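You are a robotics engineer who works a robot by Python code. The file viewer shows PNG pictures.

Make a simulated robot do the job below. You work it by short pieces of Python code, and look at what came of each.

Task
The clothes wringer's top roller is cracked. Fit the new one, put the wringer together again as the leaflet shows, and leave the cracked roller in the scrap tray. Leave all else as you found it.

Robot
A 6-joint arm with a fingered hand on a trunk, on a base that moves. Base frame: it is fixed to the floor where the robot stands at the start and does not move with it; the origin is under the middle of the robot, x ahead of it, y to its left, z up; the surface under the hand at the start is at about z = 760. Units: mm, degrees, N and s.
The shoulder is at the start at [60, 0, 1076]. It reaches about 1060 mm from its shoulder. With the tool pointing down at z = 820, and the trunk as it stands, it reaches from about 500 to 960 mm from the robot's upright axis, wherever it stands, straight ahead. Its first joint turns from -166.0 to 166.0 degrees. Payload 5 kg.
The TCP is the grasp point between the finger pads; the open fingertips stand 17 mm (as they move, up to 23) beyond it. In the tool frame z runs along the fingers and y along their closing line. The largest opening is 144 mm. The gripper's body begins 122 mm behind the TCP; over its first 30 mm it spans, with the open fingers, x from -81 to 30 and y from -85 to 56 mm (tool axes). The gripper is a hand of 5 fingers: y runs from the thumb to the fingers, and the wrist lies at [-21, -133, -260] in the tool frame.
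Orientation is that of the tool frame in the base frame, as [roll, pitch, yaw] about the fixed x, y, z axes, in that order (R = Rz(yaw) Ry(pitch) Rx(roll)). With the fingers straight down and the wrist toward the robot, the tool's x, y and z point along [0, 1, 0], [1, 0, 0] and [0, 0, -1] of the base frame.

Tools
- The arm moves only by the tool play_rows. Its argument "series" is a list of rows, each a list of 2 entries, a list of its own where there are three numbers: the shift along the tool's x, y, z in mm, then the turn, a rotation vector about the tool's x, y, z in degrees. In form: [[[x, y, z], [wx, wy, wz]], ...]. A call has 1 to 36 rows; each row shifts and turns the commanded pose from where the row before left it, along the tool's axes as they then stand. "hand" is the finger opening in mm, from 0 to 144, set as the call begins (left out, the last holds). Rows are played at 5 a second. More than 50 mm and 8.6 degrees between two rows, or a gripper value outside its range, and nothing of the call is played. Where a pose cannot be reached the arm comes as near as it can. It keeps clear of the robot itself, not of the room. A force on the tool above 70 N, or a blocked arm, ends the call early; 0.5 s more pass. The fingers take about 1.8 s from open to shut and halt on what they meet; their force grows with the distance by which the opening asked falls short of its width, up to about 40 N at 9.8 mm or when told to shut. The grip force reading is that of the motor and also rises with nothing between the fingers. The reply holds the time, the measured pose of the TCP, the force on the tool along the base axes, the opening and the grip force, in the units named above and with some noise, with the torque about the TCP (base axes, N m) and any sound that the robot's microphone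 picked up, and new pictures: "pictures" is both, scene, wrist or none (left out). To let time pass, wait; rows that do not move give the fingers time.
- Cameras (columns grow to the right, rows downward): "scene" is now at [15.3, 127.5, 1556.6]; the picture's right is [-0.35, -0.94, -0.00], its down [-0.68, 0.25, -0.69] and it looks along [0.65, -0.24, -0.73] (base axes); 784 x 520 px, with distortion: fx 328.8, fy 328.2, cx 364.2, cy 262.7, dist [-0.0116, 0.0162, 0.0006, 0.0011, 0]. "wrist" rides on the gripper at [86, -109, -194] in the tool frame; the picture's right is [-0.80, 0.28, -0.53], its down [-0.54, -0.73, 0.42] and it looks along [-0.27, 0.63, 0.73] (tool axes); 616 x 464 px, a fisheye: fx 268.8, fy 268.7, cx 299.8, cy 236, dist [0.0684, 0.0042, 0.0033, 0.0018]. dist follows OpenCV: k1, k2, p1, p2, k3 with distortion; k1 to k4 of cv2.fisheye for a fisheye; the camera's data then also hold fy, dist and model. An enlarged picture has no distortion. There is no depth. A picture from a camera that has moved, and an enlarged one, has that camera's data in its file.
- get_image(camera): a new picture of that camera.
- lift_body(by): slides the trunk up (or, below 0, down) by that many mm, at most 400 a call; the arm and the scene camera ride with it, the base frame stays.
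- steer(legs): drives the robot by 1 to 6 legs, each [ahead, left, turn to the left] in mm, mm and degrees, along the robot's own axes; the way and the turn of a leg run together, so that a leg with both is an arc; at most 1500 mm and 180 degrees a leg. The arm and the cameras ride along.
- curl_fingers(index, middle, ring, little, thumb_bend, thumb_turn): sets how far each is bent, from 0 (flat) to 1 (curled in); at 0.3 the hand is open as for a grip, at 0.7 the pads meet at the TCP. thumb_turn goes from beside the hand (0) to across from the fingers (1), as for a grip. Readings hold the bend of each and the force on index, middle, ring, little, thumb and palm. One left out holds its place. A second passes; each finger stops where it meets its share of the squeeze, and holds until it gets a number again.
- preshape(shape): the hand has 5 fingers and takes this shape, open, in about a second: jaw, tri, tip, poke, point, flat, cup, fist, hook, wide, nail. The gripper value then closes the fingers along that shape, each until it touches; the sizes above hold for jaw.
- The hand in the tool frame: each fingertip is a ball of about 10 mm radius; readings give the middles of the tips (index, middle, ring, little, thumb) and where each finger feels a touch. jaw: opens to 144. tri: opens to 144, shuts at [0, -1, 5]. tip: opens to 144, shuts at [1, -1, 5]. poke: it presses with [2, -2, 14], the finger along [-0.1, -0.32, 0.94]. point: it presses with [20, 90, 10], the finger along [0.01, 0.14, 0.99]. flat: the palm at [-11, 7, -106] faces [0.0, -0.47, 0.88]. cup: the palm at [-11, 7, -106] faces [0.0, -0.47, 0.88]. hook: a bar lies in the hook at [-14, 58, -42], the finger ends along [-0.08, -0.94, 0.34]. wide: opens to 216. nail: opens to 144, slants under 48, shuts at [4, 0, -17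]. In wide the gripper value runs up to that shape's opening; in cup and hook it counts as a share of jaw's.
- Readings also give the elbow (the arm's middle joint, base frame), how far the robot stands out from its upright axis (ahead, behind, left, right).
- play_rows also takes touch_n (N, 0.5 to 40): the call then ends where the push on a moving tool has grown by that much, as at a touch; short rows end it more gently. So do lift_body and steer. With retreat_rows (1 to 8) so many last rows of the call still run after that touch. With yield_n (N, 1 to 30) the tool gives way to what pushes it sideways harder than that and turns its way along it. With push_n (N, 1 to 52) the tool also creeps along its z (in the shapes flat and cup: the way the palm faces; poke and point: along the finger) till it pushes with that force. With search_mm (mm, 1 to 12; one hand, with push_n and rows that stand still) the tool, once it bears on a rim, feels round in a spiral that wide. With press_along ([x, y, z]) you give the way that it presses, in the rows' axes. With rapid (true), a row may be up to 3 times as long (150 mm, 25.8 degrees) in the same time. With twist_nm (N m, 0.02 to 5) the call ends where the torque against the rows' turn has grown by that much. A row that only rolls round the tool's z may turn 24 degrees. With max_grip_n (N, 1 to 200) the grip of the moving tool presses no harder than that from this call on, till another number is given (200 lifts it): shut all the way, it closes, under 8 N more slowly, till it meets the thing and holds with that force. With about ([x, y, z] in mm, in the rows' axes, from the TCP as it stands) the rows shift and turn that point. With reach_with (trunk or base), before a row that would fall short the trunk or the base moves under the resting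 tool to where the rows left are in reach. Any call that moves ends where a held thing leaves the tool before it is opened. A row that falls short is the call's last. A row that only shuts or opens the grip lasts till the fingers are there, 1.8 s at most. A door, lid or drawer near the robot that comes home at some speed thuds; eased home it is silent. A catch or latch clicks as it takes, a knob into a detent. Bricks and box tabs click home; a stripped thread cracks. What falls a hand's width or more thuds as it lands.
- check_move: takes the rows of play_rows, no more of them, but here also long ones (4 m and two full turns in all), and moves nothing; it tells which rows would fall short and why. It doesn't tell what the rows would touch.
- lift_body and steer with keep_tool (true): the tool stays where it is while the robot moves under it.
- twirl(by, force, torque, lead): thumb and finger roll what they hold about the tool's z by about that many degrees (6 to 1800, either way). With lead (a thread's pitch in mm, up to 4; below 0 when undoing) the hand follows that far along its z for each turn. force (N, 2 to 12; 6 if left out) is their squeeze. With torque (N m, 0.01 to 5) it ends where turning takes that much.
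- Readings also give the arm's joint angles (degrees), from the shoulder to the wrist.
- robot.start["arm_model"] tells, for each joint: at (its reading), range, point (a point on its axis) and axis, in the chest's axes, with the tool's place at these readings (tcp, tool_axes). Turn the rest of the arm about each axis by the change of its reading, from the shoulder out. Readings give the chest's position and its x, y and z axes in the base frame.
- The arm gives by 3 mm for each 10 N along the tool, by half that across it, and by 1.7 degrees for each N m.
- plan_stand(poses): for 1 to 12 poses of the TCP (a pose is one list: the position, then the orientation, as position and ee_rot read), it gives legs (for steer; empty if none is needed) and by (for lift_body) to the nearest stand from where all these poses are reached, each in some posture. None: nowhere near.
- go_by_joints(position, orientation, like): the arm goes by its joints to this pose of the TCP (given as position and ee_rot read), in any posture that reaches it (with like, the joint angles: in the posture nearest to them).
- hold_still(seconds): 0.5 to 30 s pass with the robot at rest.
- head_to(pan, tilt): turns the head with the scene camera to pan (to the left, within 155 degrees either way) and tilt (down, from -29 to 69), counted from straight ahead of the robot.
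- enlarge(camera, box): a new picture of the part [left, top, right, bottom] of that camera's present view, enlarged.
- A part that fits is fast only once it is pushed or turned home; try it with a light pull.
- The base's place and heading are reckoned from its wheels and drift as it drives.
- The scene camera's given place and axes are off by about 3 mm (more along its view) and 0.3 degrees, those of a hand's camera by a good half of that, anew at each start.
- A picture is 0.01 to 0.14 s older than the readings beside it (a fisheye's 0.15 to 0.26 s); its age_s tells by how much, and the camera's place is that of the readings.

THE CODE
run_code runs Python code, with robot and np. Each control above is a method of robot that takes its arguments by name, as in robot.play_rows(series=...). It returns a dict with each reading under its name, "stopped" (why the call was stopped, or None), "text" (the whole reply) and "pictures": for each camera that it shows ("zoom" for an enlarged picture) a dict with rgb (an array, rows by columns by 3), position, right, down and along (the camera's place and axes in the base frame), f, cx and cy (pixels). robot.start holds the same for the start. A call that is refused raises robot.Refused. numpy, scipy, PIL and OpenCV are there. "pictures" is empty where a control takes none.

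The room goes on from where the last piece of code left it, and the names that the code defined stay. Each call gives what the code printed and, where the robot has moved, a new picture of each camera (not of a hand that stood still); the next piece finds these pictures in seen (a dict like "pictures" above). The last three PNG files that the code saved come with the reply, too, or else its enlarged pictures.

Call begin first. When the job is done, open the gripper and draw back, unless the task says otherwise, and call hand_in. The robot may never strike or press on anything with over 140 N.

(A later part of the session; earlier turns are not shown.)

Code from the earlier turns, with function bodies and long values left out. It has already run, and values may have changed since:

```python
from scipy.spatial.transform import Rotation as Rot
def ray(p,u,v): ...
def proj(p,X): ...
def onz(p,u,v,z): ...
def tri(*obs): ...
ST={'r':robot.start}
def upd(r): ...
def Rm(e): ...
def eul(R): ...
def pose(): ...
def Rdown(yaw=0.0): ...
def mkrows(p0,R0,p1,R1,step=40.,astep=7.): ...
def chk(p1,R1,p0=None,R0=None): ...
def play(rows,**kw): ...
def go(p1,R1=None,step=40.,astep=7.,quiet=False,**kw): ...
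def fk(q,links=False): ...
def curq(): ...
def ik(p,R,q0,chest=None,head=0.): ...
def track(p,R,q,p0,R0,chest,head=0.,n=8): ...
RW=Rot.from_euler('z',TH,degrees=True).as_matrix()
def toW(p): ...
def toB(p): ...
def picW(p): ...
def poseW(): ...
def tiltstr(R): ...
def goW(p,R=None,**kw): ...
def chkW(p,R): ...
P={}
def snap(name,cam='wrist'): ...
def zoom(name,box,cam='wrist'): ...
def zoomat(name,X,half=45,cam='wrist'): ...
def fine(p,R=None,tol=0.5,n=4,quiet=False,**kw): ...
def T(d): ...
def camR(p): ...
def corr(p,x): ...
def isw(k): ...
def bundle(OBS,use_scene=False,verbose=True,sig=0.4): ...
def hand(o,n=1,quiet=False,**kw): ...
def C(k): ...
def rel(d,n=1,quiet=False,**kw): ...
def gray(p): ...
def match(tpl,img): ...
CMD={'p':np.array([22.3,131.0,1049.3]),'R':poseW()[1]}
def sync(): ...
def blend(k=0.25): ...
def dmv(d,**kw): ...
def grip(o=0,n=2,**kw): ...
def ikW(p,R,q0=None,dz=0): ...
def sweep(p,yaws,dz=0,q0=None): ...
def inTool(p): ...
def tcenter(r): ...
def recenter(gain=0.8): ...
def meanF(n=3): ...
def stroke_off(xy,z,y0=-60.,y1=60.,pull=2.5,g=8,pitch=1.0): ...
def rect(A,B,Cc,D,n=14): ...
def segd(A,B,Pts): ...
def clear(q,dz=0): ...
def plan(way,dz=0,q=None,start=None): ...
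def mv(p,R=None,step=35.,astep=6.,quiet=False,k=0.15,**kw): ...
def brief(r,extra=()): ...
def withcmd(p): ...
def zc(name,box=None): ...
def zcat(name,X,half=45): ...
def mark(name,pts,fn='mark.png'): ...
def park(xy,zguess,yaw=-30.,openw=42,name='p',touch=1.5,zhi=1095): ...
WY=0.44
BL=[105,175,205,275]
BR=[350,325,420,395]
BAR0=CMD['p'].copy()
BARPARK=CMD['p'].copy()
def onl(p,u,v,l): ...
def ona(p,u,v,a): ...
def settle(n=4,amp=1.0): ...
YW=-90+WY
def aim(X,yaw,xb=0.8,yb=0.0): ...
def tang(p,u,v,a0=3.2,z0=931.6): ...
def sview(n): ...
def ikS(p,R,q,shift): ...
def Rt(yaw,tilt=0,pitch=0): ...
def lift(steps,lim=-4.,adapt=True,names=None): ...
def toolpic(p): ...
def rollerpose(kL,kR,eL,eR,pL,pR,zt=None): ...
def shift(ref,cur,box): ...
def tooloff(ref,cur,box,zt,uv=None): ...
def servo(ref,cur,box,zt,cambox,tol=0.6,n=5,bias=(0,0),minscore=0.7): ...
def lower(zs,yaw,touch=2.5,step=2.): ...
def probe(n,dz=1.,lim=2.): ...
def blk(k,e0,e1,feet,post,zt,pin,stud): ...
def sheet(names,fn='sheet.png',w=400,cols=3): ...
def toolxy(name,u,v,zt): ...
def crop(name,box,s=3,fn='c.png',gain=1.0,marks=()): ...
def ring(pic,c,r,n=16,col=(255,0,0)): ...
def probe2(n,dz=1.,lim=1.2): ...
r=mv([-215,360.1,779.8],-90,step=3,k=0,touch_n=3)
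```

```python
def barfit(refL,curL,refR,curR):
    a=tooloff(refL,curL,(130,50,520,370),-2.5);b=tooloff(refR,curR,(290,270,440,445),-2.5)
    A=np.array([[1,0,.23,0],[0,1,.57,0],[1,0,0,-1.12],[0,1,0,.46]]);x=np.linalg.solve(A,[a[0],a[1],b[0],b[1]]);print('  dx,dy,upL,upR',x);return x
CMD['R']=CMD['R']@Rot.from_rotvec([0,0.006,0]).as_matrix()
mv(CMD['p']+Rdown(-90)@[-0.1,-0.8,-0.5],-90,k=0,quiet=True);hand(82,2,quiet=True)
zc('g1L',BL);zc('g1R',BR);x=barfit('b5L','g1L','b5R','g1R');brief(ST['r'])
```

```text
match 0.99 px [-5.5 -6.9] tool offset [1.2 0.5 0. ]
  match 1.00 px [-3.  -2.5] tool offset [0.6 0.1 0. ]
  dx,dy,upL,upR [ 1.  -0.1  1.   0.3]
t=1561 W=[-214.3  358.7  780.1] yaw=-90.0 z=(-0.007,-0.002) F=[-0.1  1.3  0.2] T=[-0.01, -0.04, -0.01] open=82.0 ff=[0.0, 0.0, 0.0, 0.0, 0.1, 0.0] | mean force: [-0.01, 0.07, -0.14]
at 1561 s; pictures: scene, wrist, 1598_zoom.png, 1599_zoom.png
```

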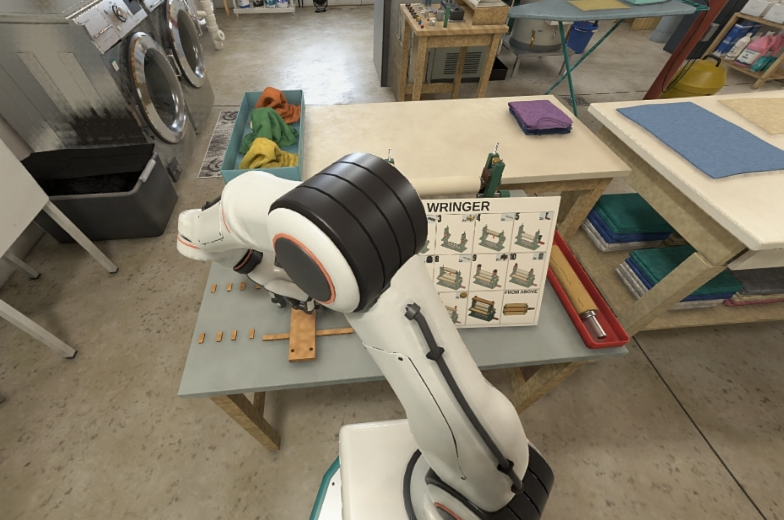

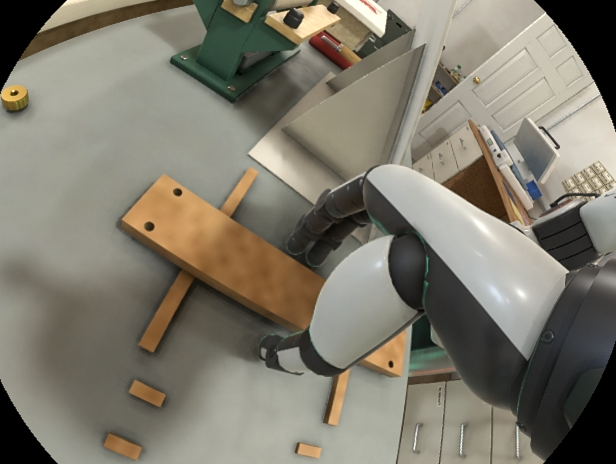

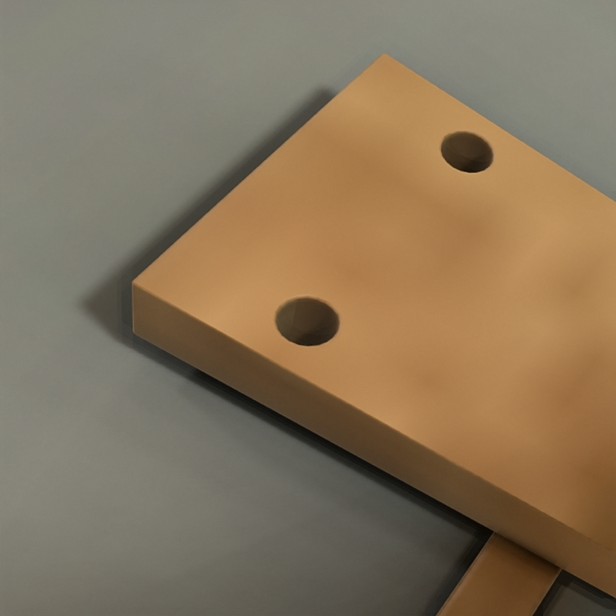

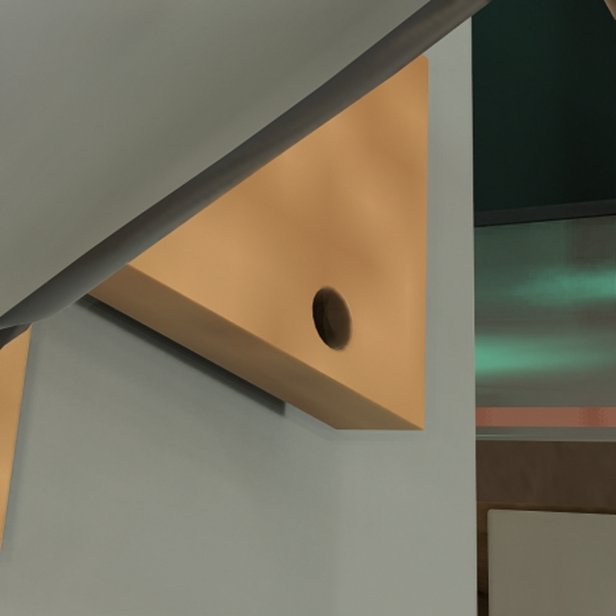

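```python
mv(CMD['p']+Rdown(-90)@[0.8,0,-0.4],-90,k=0,quiet=True)
hand(62,2,quiet=True,max_grip_n=6)
r=grip(0,2,max_grip_n=6)
r=grip(0,3,max_grip_n=16)
lift([2,4,8,12],adapt=False,lim=-6)
zc('g2L',BL);zc('g2R',BR);x=barfit('b3L','g2L','b3R','g2R') 
x=barfit('b5L','g2L','b5R','g2R')
sheet(['g2L','g2R'],'s1.png',616,2)
```

```text
t=1564 W=[-214.7  360.1  781.1] yaw=-90.0 z=(-0.007,-0.002) F=[ 0.2 -0.4  1. ] T=[0.02, -0.03, 0.04] open=51.4 ff=[3.1, 3.3, 0.0, 0.0, 5.9, 0.1] | mean force: [-0.16, -0.22, 0.18] | touch: [[11.6, 28.2, 5.8], [-11.8, 28.4, 6.7], None, None, [0.2, -29.0, 4.1]]
   tips [12.0, 36.2, 6.5] [-0.2, -37.1, 4.4]
t=1565 W=[-214.9  360.2  780.9] yaw=-90.0 z=(-0.007,-0.002) F=[ 0.4 -0.5  0.9] T=[-0.04, -0.05, -0.03] open=51.0 ff=[8.0, 7.7, 0.0, 0.0, 15.7, 0.1] | mean force: [0.17, -0.09, -0.31] | touch: [[13.1, 27.9, 4.9], [-11.9, 27.7, 5.8], None, None, [0.0, -28.6, 4.1]]
   tips [12.8, 35.4, 5.1] [0.4, -36.2, 3.9]
[-214.3  360.9  782.7] [-213.1  360.4  781.1] [ 0.2  0.  -1.8] [0.0, 0.02, 0.03] 51.0 [7.8, 7.9, 0.1, 0.1, 15.6, 0.1] [[13.1, 28.0, 4.9], [-12.3, 27.9, 4.6], None, None, [-0.9, -28.1, 4.1]]
[-214.3  360.9  786.7] [-213.9  360.9  787.9] [ 0.1  0.1 -1.6] [0.01, -0.01, 0.03] 50.9 [7.7, 7.4, 0.1, 0.1, 15.1, 0.0] [[13.3, 27.0, 5.2], [-12.2, 28.6, 4.9], None, None, [-0.1, -28.3, 3.7]]
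[-214.3  360.9  794.7] [-213.7  361.1  794.4] [ 0.   0.2 -1.5] [-0.03, 0.06, -0.01] 50.9 [7.8, 7.4, 0.1, 0.1, 15.2, 0.1] [[11.9, 27.8, 5.0], [-12.4, 28.6, 4.7], None, None, [0.2, -27.3, 4.6]]
[-214.3  360.9  806.7] [-212.8  358.9  807.5] [-0.1  0.  -1.7] [0.0, 0.02, -0.01] 50.5 [8.0, 7.5, 0.0, 0.0, 15.3, 0.0] [[14.0, 28.2, 4.6], [-12.2, 28.4, 5.4], None, None, [1.4, -27.4, 4.9]]
  match 0.46 px [  7.3 -19.9] tool offset [1.3 3.6 0. ]
  match 0.94 px [-8.1 15.5] tool offset [ 1.5 -2.6  0. ]
  dx,dy,upL,upR [-0.8 -1.7  9.3 -2.1]
  match 0.89 px [  6.1 -23.3] tool offset [1.8 4.  0. ]
  match 0.81 px [-8.3 14.8] tool offset [ 1.6 -2.6  0. ]
  dx,dy,upL,upR [-0.5 -1.7 10.  -1.9]
at 1571 s; pictures: scene, wrist, s1.png
```

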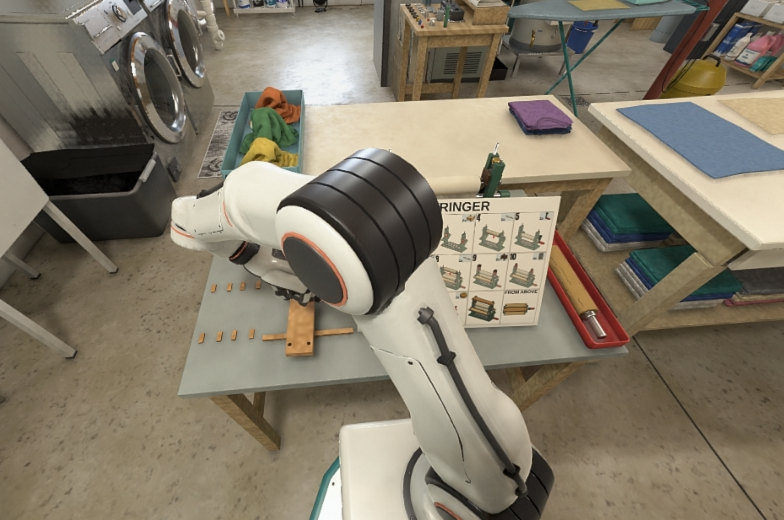

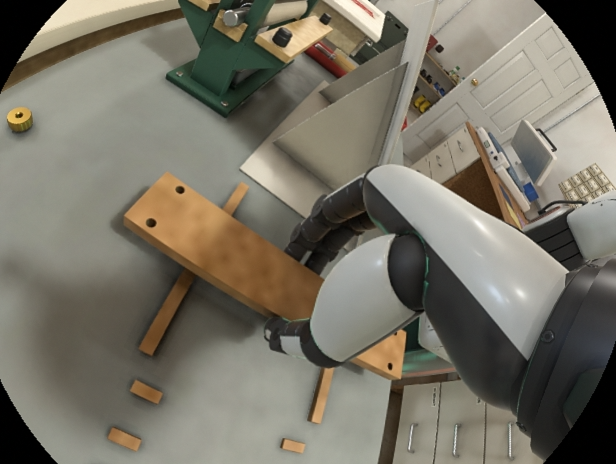

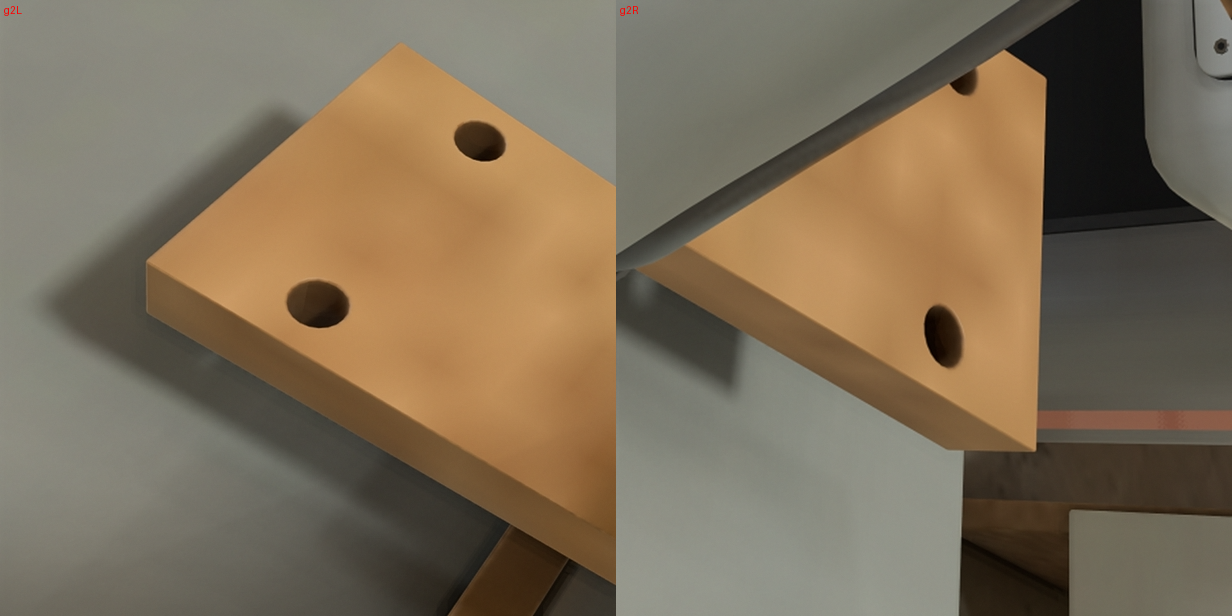

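```python
import cv2
from scipy.optimize import least_squares
def lmatch(ref,cur,uv,half=26,search=45,guess=None):
    g0=gray(P[ref]);g1=gray(P[cur]);u,v=int(round(uv[0])),int(round(uv[1]))
    T=g0[max(v-half,0):v+half,max(u-half,0):u+half]
    gu,gv=(u,v) if guess is None else (int(round(guess[0])),int(round(guess[1])))
    x0=max(gu-half-search,0);y0=max(gv-half-search,0)
    S=g1[y0:gv+half+search,x0:gu+half+search]
    o,s=match(T,S);return np.array(uv)+o+[x0-max(u-half,0),y0-max(v-half,0)],s
def hole_c(name,uv,half=42):
    g=gray(P[name]).astype(np.float32);u,v=int(uv[0]),int(uv[1]);w=cv2.GaussianBlur(g[v-half:v+half,u-half:u+half],(3,3),0)
    rim=np.median(np.r_[w[0],w[-1],w[:,0],w[:,-1]]);m=(w<rim*0.78).astype('uint8')
    cs,_=cv2.findContours(m,cv2.RETR_EXTERNAL,cv2.CHAIN_APPROX_NONE);c=max(cs,key=cv2.contourArea);e=cv2.fitEllipse(c)
    return np.array(e[0])+[u-half,v-half],e[1]
F0={'L':[(139,290),(389,61),(312,328),(471,159)],'R':[(428,432),(431,61),(335,321)]}
for n,uv in [('b5L',(312,328)),('b5L',(471,159)),('b5R',(335,321)),('g2L',(318,304)),('g2L',(480,141)),('g2R',(327,336))]:
    c,ax=hole_c(n,uv);print(n,c,np.round(ax,1),toolxy(n,*c,-2.5))
for s_,G in (('L',[(147,262),(402,42),(318,304),(480,141)]),('R',[(420,451),(430,78),(327,336)])):
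    for uv,g in zip(F0[s_],G): print(s_,uv,toolxy('b5'+s_,*uv,-2.5),g,lmatch('b5'+s_,'g2'+s_,uv,half=36 if s_=='L' and uv[0] in(312,471) or uv[0]==335 else 16,search=8,guess=g))
```

```text
b5L [312.3 327.9] [47.8 63.1] [128.3 -20.7  -2.5]
b5L [470.5 158.4] [38.9 53.1] [128.5  19.2  -2.5]
b5R [334.4 320.7] [36.1 64.4] [-131.   -19.4   -2.5]
g2L [317.5 303.8] [47.3 63.2] [130.1 -17.   -2.5]
g2L [479.5 140.9] [38.3 52.8] [129.4  23.2  -2.5]
g2R [327.  335.8] [36.5 65.3] [-129.7  -21.9   -2.5]
L (139, 290) [147.9 -28.6  -2.5] (147, 262) (array([146.5, 262.4]), 0.9742334485054016)
L (389, 61) [148.   26.9  -2.5] (402, 42) (array([400.4,  43. ]), 0.8826814293861389)
L (312, 328) [128.3 -20.7  -2.5] (318, 304) (array([317.3, 303.8]), 0.9944109320640564)
L (471, 159) [128.4  19.2  -2.5] (480, 141) (array([480. , 141.3]), 0.9943838715553284)
R (428, 432) [-151.   -27.    -2.5] (420, 451) (array([421., 459.]), 0.1962127834558487)
R (431, 61) [-150.5   28.4   -2.5] (430, 78) (array([438.,  70.]), -0.3332471549510956)
R (335, 321) [-131.2  -19.4   -2.5] (327, 336) (array([327.4, 335.9]), 0.9941810369491577)
at 1571 s; pictures: none, as the robot has not moved
```

```python
MOD={'L':np.array([[149.5,-27.8,0],[149.5,27.8,0],[129.7,-20,0],[129.7,20,0]]),'R':np.array([[-149.5,-27.8,0],[-149.5,27.8,0],[-129.7,-20,0]])}
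def fitbar(nL,uL,nR,uR,wL=(.5,.5,1,1),wR=(.5,.5,1)):
    tL,tR=toolpic(P[nL]),toolpic(P[nR])
    def res(x):
        R=Rot.from_rotvec(np.radians(x[3:])).as_matrix();o=[]
        for t,M,U,w in((tL,MOD['L'],uL,wL),(tR,MOD['R'],uR,wR)):
            for m,u,ww in zip(M,U,w): o+=list((np.array(proj(t,x[:3]+R@m))-u)*ww)
        return o
    s=least_squares(res,[0,0,-2.5,0,0,0]);print(nL,'t',s.x[:3].round(2).tolist(),'rot',s.x[3:].round(2).tolist(),'res',np.round(s.fun,1));return s.x
x5=fitbar('b5L',[(139,290),(389,61),(312.3,327.9),(470.5,158.4)],'b5R',[(428,432),(431,61),(334.4,320.7)])
xg=fitbar('g2L',[(146.5,262.4),(401,42.5),(317.5,303.8),(479.5,140.9)],'g2R',[(420,451),(430,78),(327,335.8)])
```

```text
b5L t [-1.22, 0.09, -2.23] rot [0.05, -0.14, -0.22] res [-0.3 -0.3 -0.6 -0.3  0.3 -0.1  0.2  0.5 -0.1  0.2  0.3 -0.2 -0.1 -0. ]
g2L t [-0.14, 0.36, -2.89] rot [-0.1, 0.04, 1.06] res [-0.3 -0.6 -0.6 -0.2  0.3  0.1  0.2  0.4 -0.1  0.2  0.3 -0.3 -0.1 -0. ]
at 1571 s; pictures: none, as the robot has not moved
```

```python
r=mv([-215,372,900],-90,step=20,quiet=True)
r=mv([-215,385,1000],-80,step=25,astep=4,quiet=True)
r=mv([-200,390,1075],-65,step=25,astep=4,quiet=True)
r=mv([-100,300,1088],-45,step=25,astep=4)
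YB=WY+1.2
r=mv([3.5,0.8,1092],YB,step=25,astep=4)
r=mv([3.5,0.8,1056],YB,step=10,quiet=True);settle()
r=mv([3.5,0.8,1051],YB,step=3,k=0);hand(0,2,quiet=True)
zc('g3L',BL);zc('g3R',BR);zoom('sg3',[370,120,520,200],'scene')
sheet(['g3L','g3R','b3L','b3R'],'s1.png',616,2);sheet(['sg3','sb3'],'s2.png',784,1)
```

```text
t=1577 W=[ -98.4  300.5 1090.4] yaw=-44.9 z=(-0.009,-0.001) F=[-0.2  1.1 -2.5] T=[0.02, 0.05, -0.02] open=50.2 ff=[7.3, 8.2, 0.0, 0.0, 15.6, 0.0] | touch: [[12.7, 28.7, 4.8], [-12.1, 28.9, 5.0], None, None, [0.0, -28.2, 3.8]]
t=1580 W=[   4.6    1.  1092.2] yaw=1.9 z=(0.002,0.002) F=[ 0.4  0.2 -1.8] T=[-0.02, -0.0, -0.02] open=49.8 ff=[7.7, 7.5, 0.0, 0.0, 15.3, 0.0] | touch: [[13.5, 27.8, 5.0], [-11.3, 28.0, 4.5], None, None, [-0.2, -27.9, 4.1]]
  settle [ 1.7  0.3 -0.4] [-0.12, 0.1, -0.26]
t=1585 W=[   3.1    1.2 1052.5] yaw=1.9 z=(0.002,0.002) F=[ 0.4  0.1 -3.5] T=[-0.04, -0.02, 0.0] open=50.0 ff=[7.5, 8.2, 0.0, 0.1, 15.7, 0.0] | touch: [[12.6, 28.7, 5.5], [-12.4, 28.3, 5.6], None, None, [0.2, -28.4, 3.6]]
at 1586 s; pictures: scene, wrist, s1.png, s2.png
```

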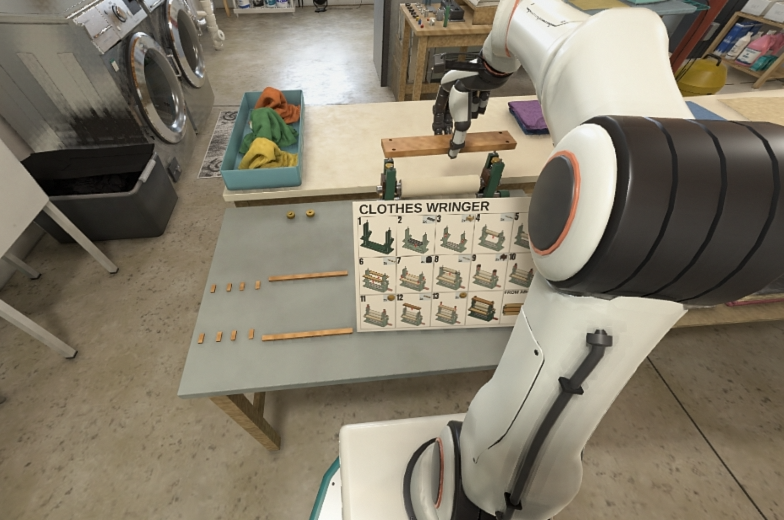

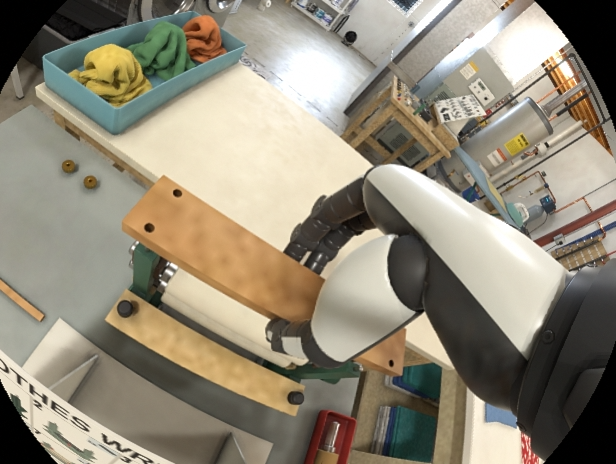

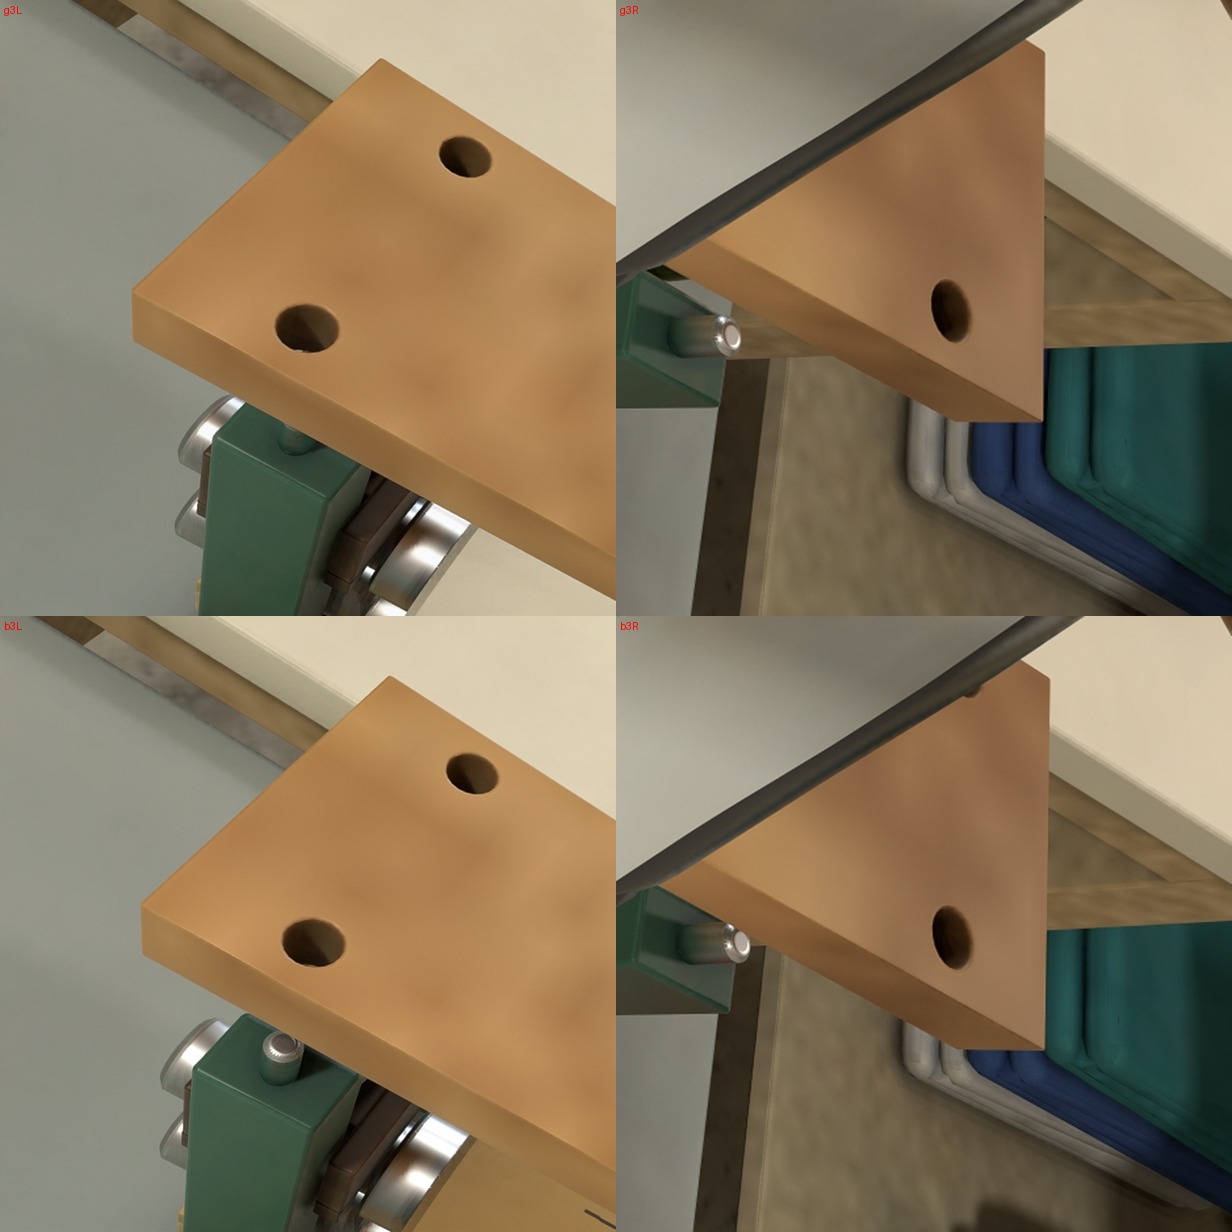

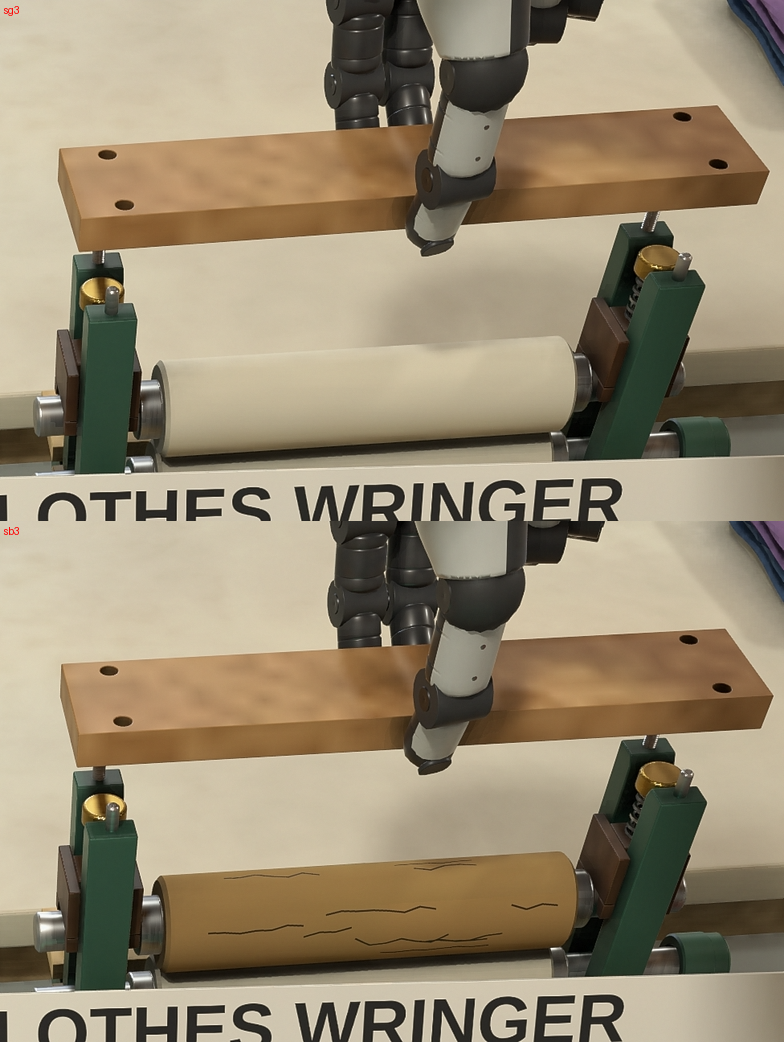

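```python
def barpose(nL,nR,verbose=True):
    dL,s1=shift('b3L',nL,(270,290,360,362));dR,s2=shift('b3R',nR,(300,280,375,365))
    h1,_=hole_c(nL,np.array([314,326])+dL);h2,_=hole_c(nL,np.array([472,157])+dL);h3,_=hole_c(nR,np.array([337,321])+dR)
    tL,tR=toolpic(P[nL]),toolpic(P[nR])
    def res(x):
        R=Rot.from_rotvec(np.radians(x[3:])).as_matrix();o=[]
        for t,m,u in((tL,MOD['L'][2],h1),(tL,MOD['L'][3],h2),(tR,MOD['R'][2],h3)): o+=list(np.array(proj(t,x[:3]+R@m))-u)
        return o+[x[3]*3,x[4]*3,(x[2]+2.5)*0.5]
    s=least_squares(res,[0,0,-2.5,0,0,0])
    if verbose: print(nL,'bar t',s.x[:3].round(2).tolist(),'rot',s.x[3:].round(2).tolist(),'res',np.round(s.fun,1),round(s1,2),round(s2,2))
    return s.x
def pins(nL,nR,guessL=(0,0),guessR=(0,0)):
    cL,s1=lmatch('b3L',nL,(240,520),half=75,search=45)   # post left
    cR,s2=lmatch('b3R',nR,(100,335),half=45,search=45)
    uL=np.array([284,429])+cL-[240,520];uR=np.array([124,327])+cR-[100,335]
    return uL,uR,s1,s2
def pinfit(nL,nR,uL,uR):
    from scipy.optimize import brentq
    f=lambda z: np.linalg.norm(toolxy(nL,*uL,z)-toolxy(nR,*uR,z))-259.4
    z=brentq(f,-20,90);a,b=toolxy(nL,*uL,z),toolxy(nR,*uR,z);print('  pins',a,b);return a,b
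xb3=barpose('b3L','b3R');a0,b0=pinfit('b3L','b3R',(284,429),(124,327))
xg3=barpose('g3L','g3R');uL,uR,s1,s2=pins('g3L','g3R');print(uL,uR,s1,s2);a1,b1=pinfit('g3L','g3R',uL,uR)
def holes(x):
    R=Rot.from_rotvec(np.radians(x[3:])).as_matrix();return x[:3]+R@MOD['L'][2],x[:3]+R@MOD['R'][2]
print('ref pin-hole',a0-holes(xb3)[0],b0-holes(xb3)[1]);print('now',a1-holes(xg3)[0],b1-holes(xg3)[1])
```

```text
b3L bar t [-1.3, 0.02, -2.68] rot [0.02, -0.04, -0.24] res [ 0.1  0.1 -0.1 -0.1 -0.   0.   0.  -0.1 -0.1] 1.0 1.0
  pins [129.7 -20.3  38.1] [-129.7  -19.3   38.1]
g3L bar t [-0.68, 0.24, -2.87] rot [-0.01, 0.01, -0.7] res [ 0.1 -0.  -0.1  0.  -0.   0.  -0.   0.  -0.2] 0.99 1.0
[299.2 422.3] [114.9 336.2] 0.8797272443771362 0.9448130130767822
  pins [129.1 -17.1  40.6] [-130.3  -20.4   40.6]
ref pin-hole [ 1.4  0.2 40.7] [ 1.4  0.1 40.9]
now [ 0.3  4.3 43.5] [ 0.3 -2.2 43.5]
at 1586 s; pictures: none, as the robot has not moved
```

```python
YB=YB-1.44
mv(CMD['p']+CMD['R']@[-0.3,0.9,0]+[0,0,-3],YB,k=0,quiet=True);hand(0,2,quiet=True)
def baralign(tag):
    zc(tag+'L',BL);zc(tag+'R',BR)
    x=barpose(tag+'L',tag+'R');uL,uR,s1,s2=pins(tag+'L',tag+'R');a,b=pinfit(tag+'L',tag+'R',uL,uR)
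    eL,eR=a-holes(x)[0],b-holes(x)[1];print('  pin-hole L',eL,'R',eR,round(s1,2),round(s2,2));return eL,eR
eL,eR=baralign('g4');brief(ST['r'])
zoom('sg4',[370,120,520,200],'scene')
sheet(['g4L','g4R','b2L','b2R'],'s1.png',616,2);sheet(['sg4'],'s2.png',784,1)
```

```text
g4L bar t [-0.54, 0.15, -2.87] rot [-0.03, 0.04, -0.42] res [ 0.1 -0.1 -0.1  0.1  0.   0.  -0.1  0.1 -0.2] 1.0 1.0
  pins [129.7 -21.   37.8] [-129.7  -18.3   37.8]
  pin-hole L [ 0.7 -0.2 40.8] R [ 0.7  0.6 40.6] 0.93 0.94
t=1587 W=[   3.9    0.3 1050.6] yaw=0.2 z=(0.002,0.000) F=[-0.1  0.3 -1.4] T=[-0.0, 0.02, -0.03] open=49.9 ff=[7.5, 7.8, 0.0, 0.0, 15.3, 0.0] | mean force: [-0.3, 0.17, -1.65] | touch: [[13.5, 27.9, 5.4], [-12.5, 28.3, 5.3], None, None, [0.3, -28.3, 3.4]]
at 1587 s; pictures: scene, wrist, s1.png, s2.png
```

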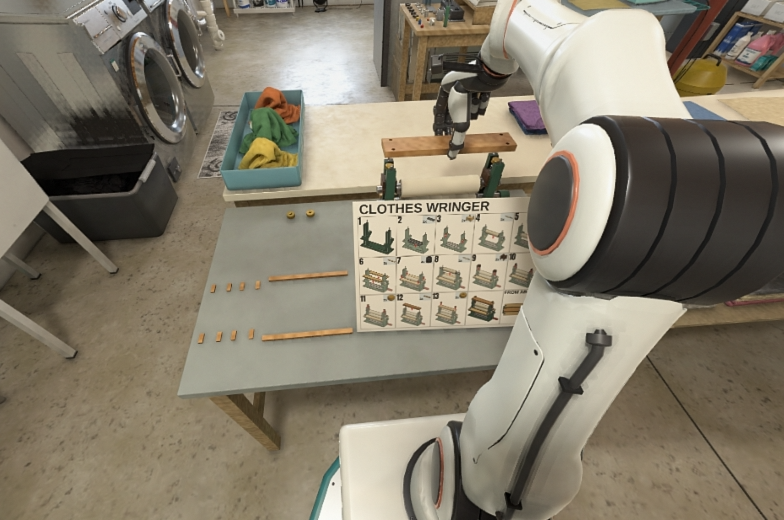

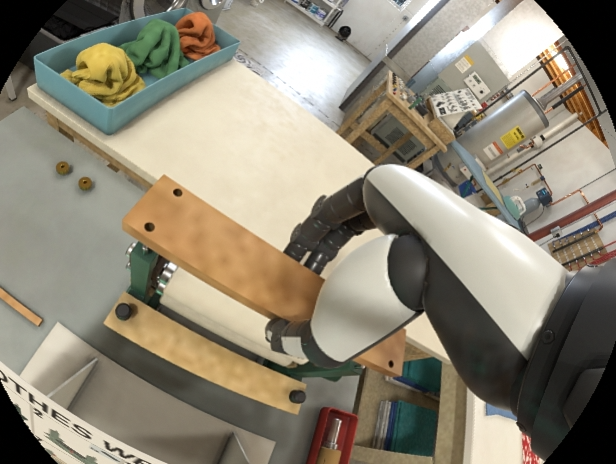

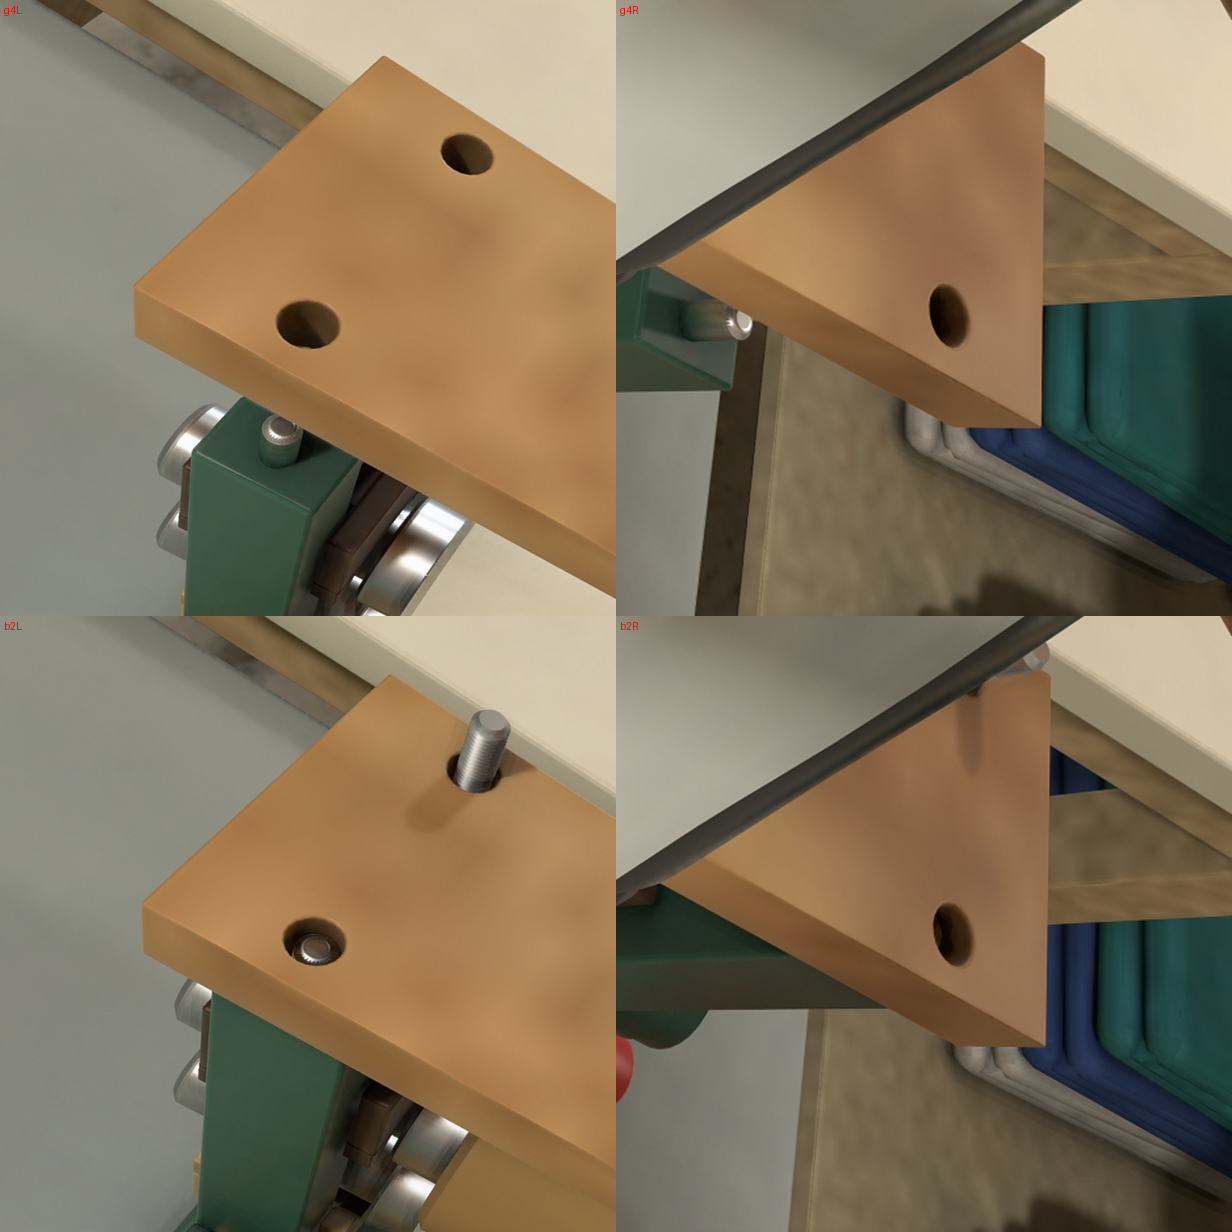

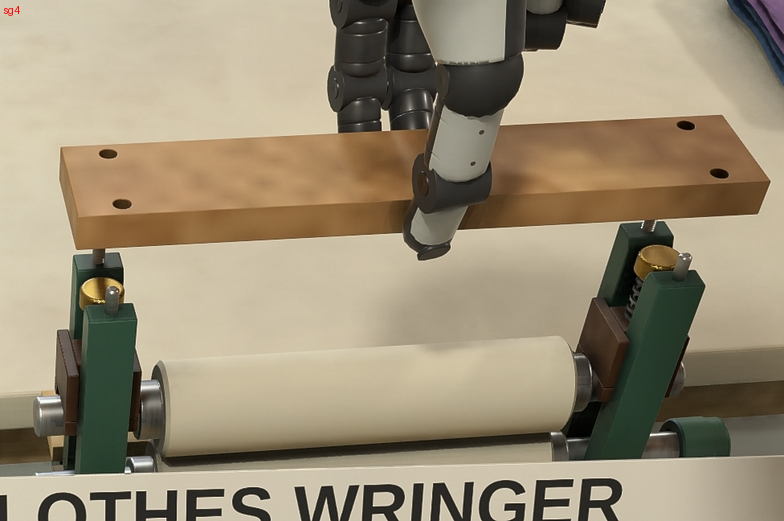

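```python
YB=YB+0.12
mv(CMD['p']+CMD['R']@[0.2,0.1,0]+[0,0,-5],YB,step=2,k=0,quiet=True);hand(0,2,quiet=True)
eL,eR=baralign('g5');brief(ST['r'])
sheet(['g5L','g5R'],'s1.png',616,2)
```

```text
g5L bar t [-0.56, 0.12, -2.92] rot [-0.01, 0.0, -0.45] res [ 0.1 -0.  -0.1  0.  -0.   0.  -0.   0.  -0.2] 0.99 1.0
  pins [131.5 -16.   44.8] [-127.9  -12.7   44.8]
  pin-hole L [ 2.5  4.9 47.7] R [ 2.5  6.2 47.7] 0.9 0.53
t=1588 W=[   3.     0.8 1044.4] yaw=0.2 z=(0.002,0.000) F=[-0.1 -0.1 -1.2] T=[0.01, 0.01, 0.02] open=49.9 ff=[7.5, 7.8, 0.0, 0.1, 15.3, 0.0] | mean force: [0.08, 0.14, -2.08] | touch: [[13.1, 28.0, 4.6], [-12.0, 28.9, 4.1], None, None, [-0.3, -26.9, 4.3]]
at 1588 s; pictures: scene, wrist, s1.png
```

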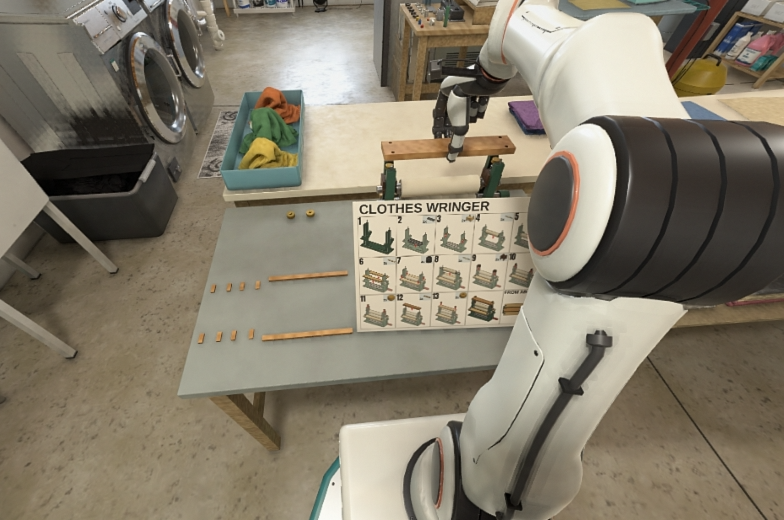

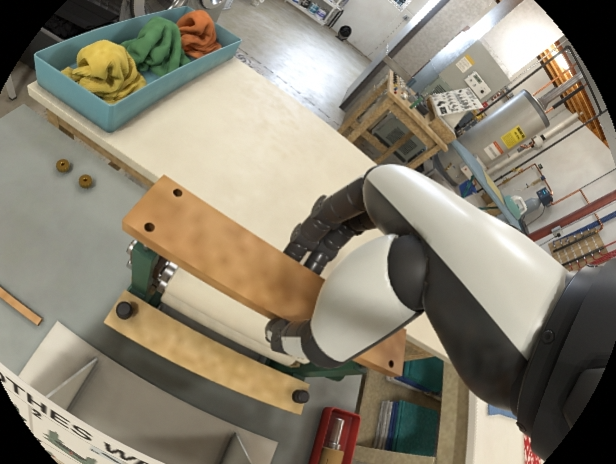

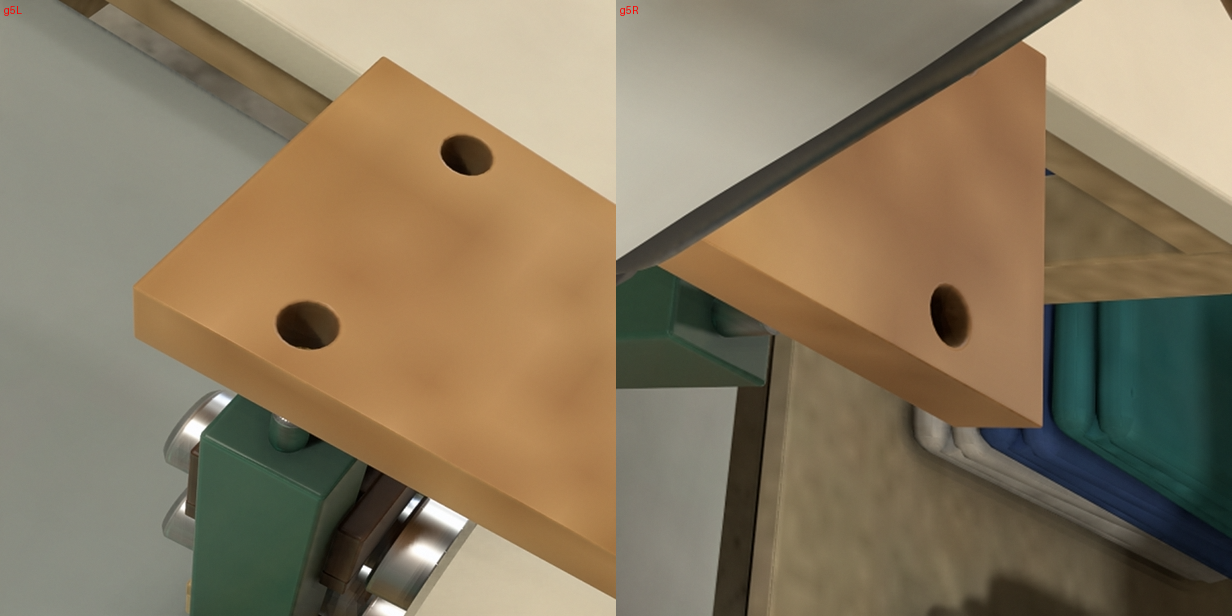

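```python
from scipy.optimize import brentq
cL0=toolxy('b3L',309,515,49.1);cR0=toolxy('b3R',113,397,49.1);D0=np.linalg.norm(cL0-cR0);offL=a0-cL0;offR=b0-cR0;print(cL0,cR0,D0,offL,offR)
def cornerfit(tag,gL,gR):
    uL,s1=lmatch('b3L',tag+'L',(309,515),half=22,search=10,guess=gL);uR,s2=lmatch('b3R',tag+'R',(113,397),half=18,search=10,guess=gR)
    f=lambda z: np.linalg.norm(toolxy(tag+'L',*uL,z)-toolxy(tag+'R',*uR,z))-D0
    z=brentq(f,-20,90);a,b=toolxy(tag+'L',*uL,z)+offL,toolxy(tag+'R',*uR,z)+offR
    x=barpose(tag+'L',tag+'R',False);print(uL,uR,round(s1,2),round(s2,2),'pin-hole',a-holes(x)[0],b-holes(x)[1])
cornerfit('g4',(309,513),(114,391));cornerfit('g5',(321,497),(147,384))
crop('g5R',(40,260,240,420),4,'c.png',1.5)
```

```text
[119.3 -27.4  49.1] [-139.2  -26.2   49.1] 258.59834149459175 [ 10.3   7.  -11. ] [  9.5   6.9 -11. ]
[308.5 513.6] [115.1 389.9] 0.89 0.99 pin-hole [ 0.8  0.5 40.6] [ 0.8  0.6 40.4]
[319.3 498.6] [137. 380.] 0.87 0.36 pin-hole [ 0.5  2.3 36.3] [ 0.5  2.2 36.3]
at 1588 s; pictures: c.png
```

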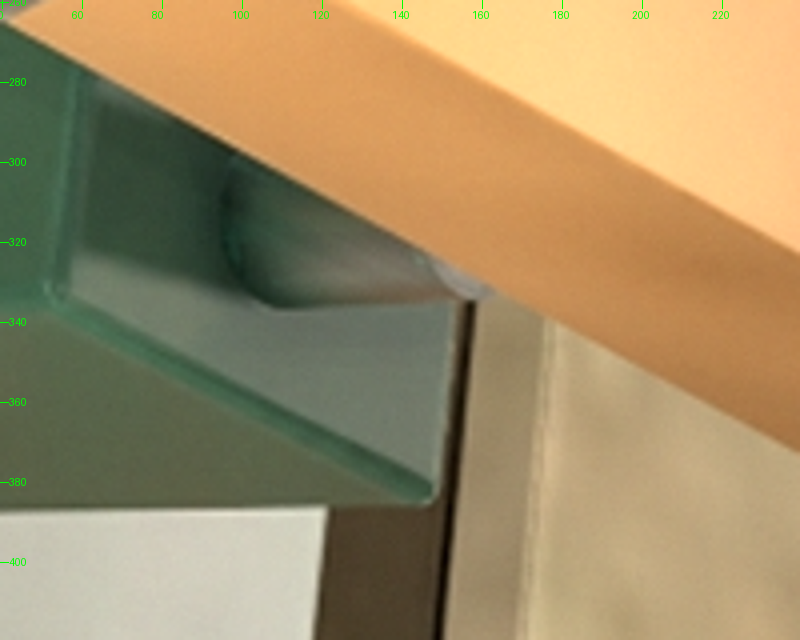

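```python
def cornerfit2(tag,uL,uR):
    f=lambda z: np.linalg.norm(toolxy(tag+'L',*uL,z)-toolxy(tag+'R',*uR,z))-D0
    z=brentq(f,-20,90);a,b=toolxy(tag+'L',*uL,z)+offL,toolxy(tag+'R',*uR,z)+offR
    x=barpose(tag+'L',tag+'R',False);print('pin-hole',a-holes(x)[0],b-holes(x)[1])
cornerfit2('g5',(319.3,498.6),(148,384.5))
crop('b3R',(10,270,210,430),4,'c.png',1.5,[(113,397)])
```

```text
pin-hole [ 0.2  1.5 34.1] [ 0.2  1.6 34.1]
at 1588 s; pictures: c.png
```

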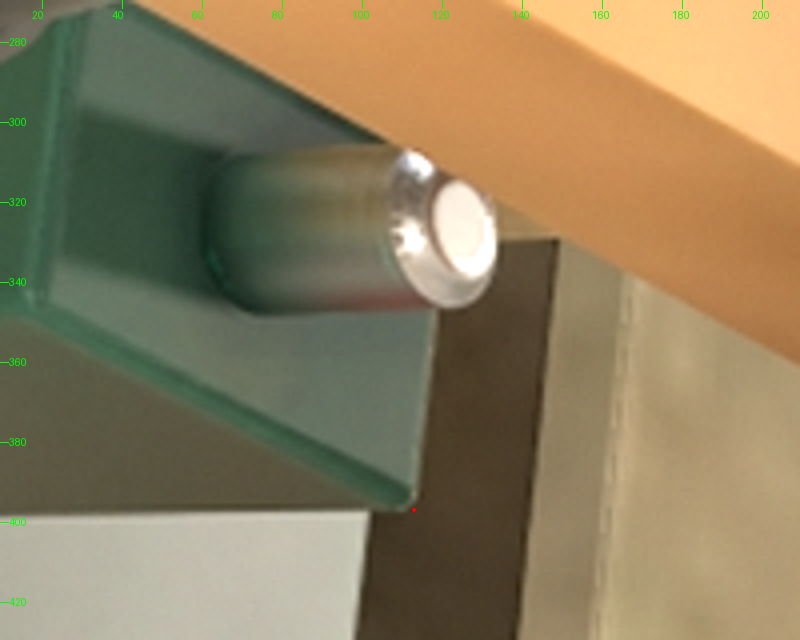

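```python
mv(CMD['p']+CMD['R']@[-0.1,0.9,0],YB,k=0,quiet=True)
def probe3(n,dz=1.,lim=0.0):
    for i in range(n):
        dmv([0,0,-dz],k=0,quiet=True);F,r=meanF(3);T=RW.T@np.array(r['wrist_torque']);zc('gx',BL);d,s=shift('g5L','gx',(270,290,350,362))
        print(CMD['p'],poseW()[0],F,T.round(2).tolist(),r['finger forces'][:2],'barL px',d)
        if F[2]>lim or np.linalg.norm(d)>9: return False
        if np.linalg.norm(F[:2])>1.2: dmv([*np.clip(F[:2]*0.3,-0.7,0.7),0],k=0,quiet=True)
    return True
ok=probe3(6)
zc('g6L',BL);zc('g6R',BR);zoom('sg6',[370,120,520,200],'scene')
sheet(['g6L','g6R'],'s1.png',616,2);sheet(['sg6'],'s2.png',784,1)
```

```text
[   5.4    0.6 1042. ] [   4.5    2.2 1044.1] [-0.2 -0.2 -2. ] [0.0, -0.06, -0.01] [7.5, 7.8] barL px [ 0.3 -0.8]
[   5.4    0.6 1041. ] [   4.6    2.3 1041.9] [-0.1 -0.1 -1.6] [-0.0, -0.03, 0.02] [8.0, 7.4] barL px [ 1.7 -6.8]
[   5.4    0.6 1040. ] [   4.7    1.8 1040.3] [-0.3  0.1 -1.9] [0.02, 0.01, 0.04] [7.9, 7.3] barL px [  3.5 -11.9]
at 1592 s; pictures: scene, wrist, s1.png, s2.png
```

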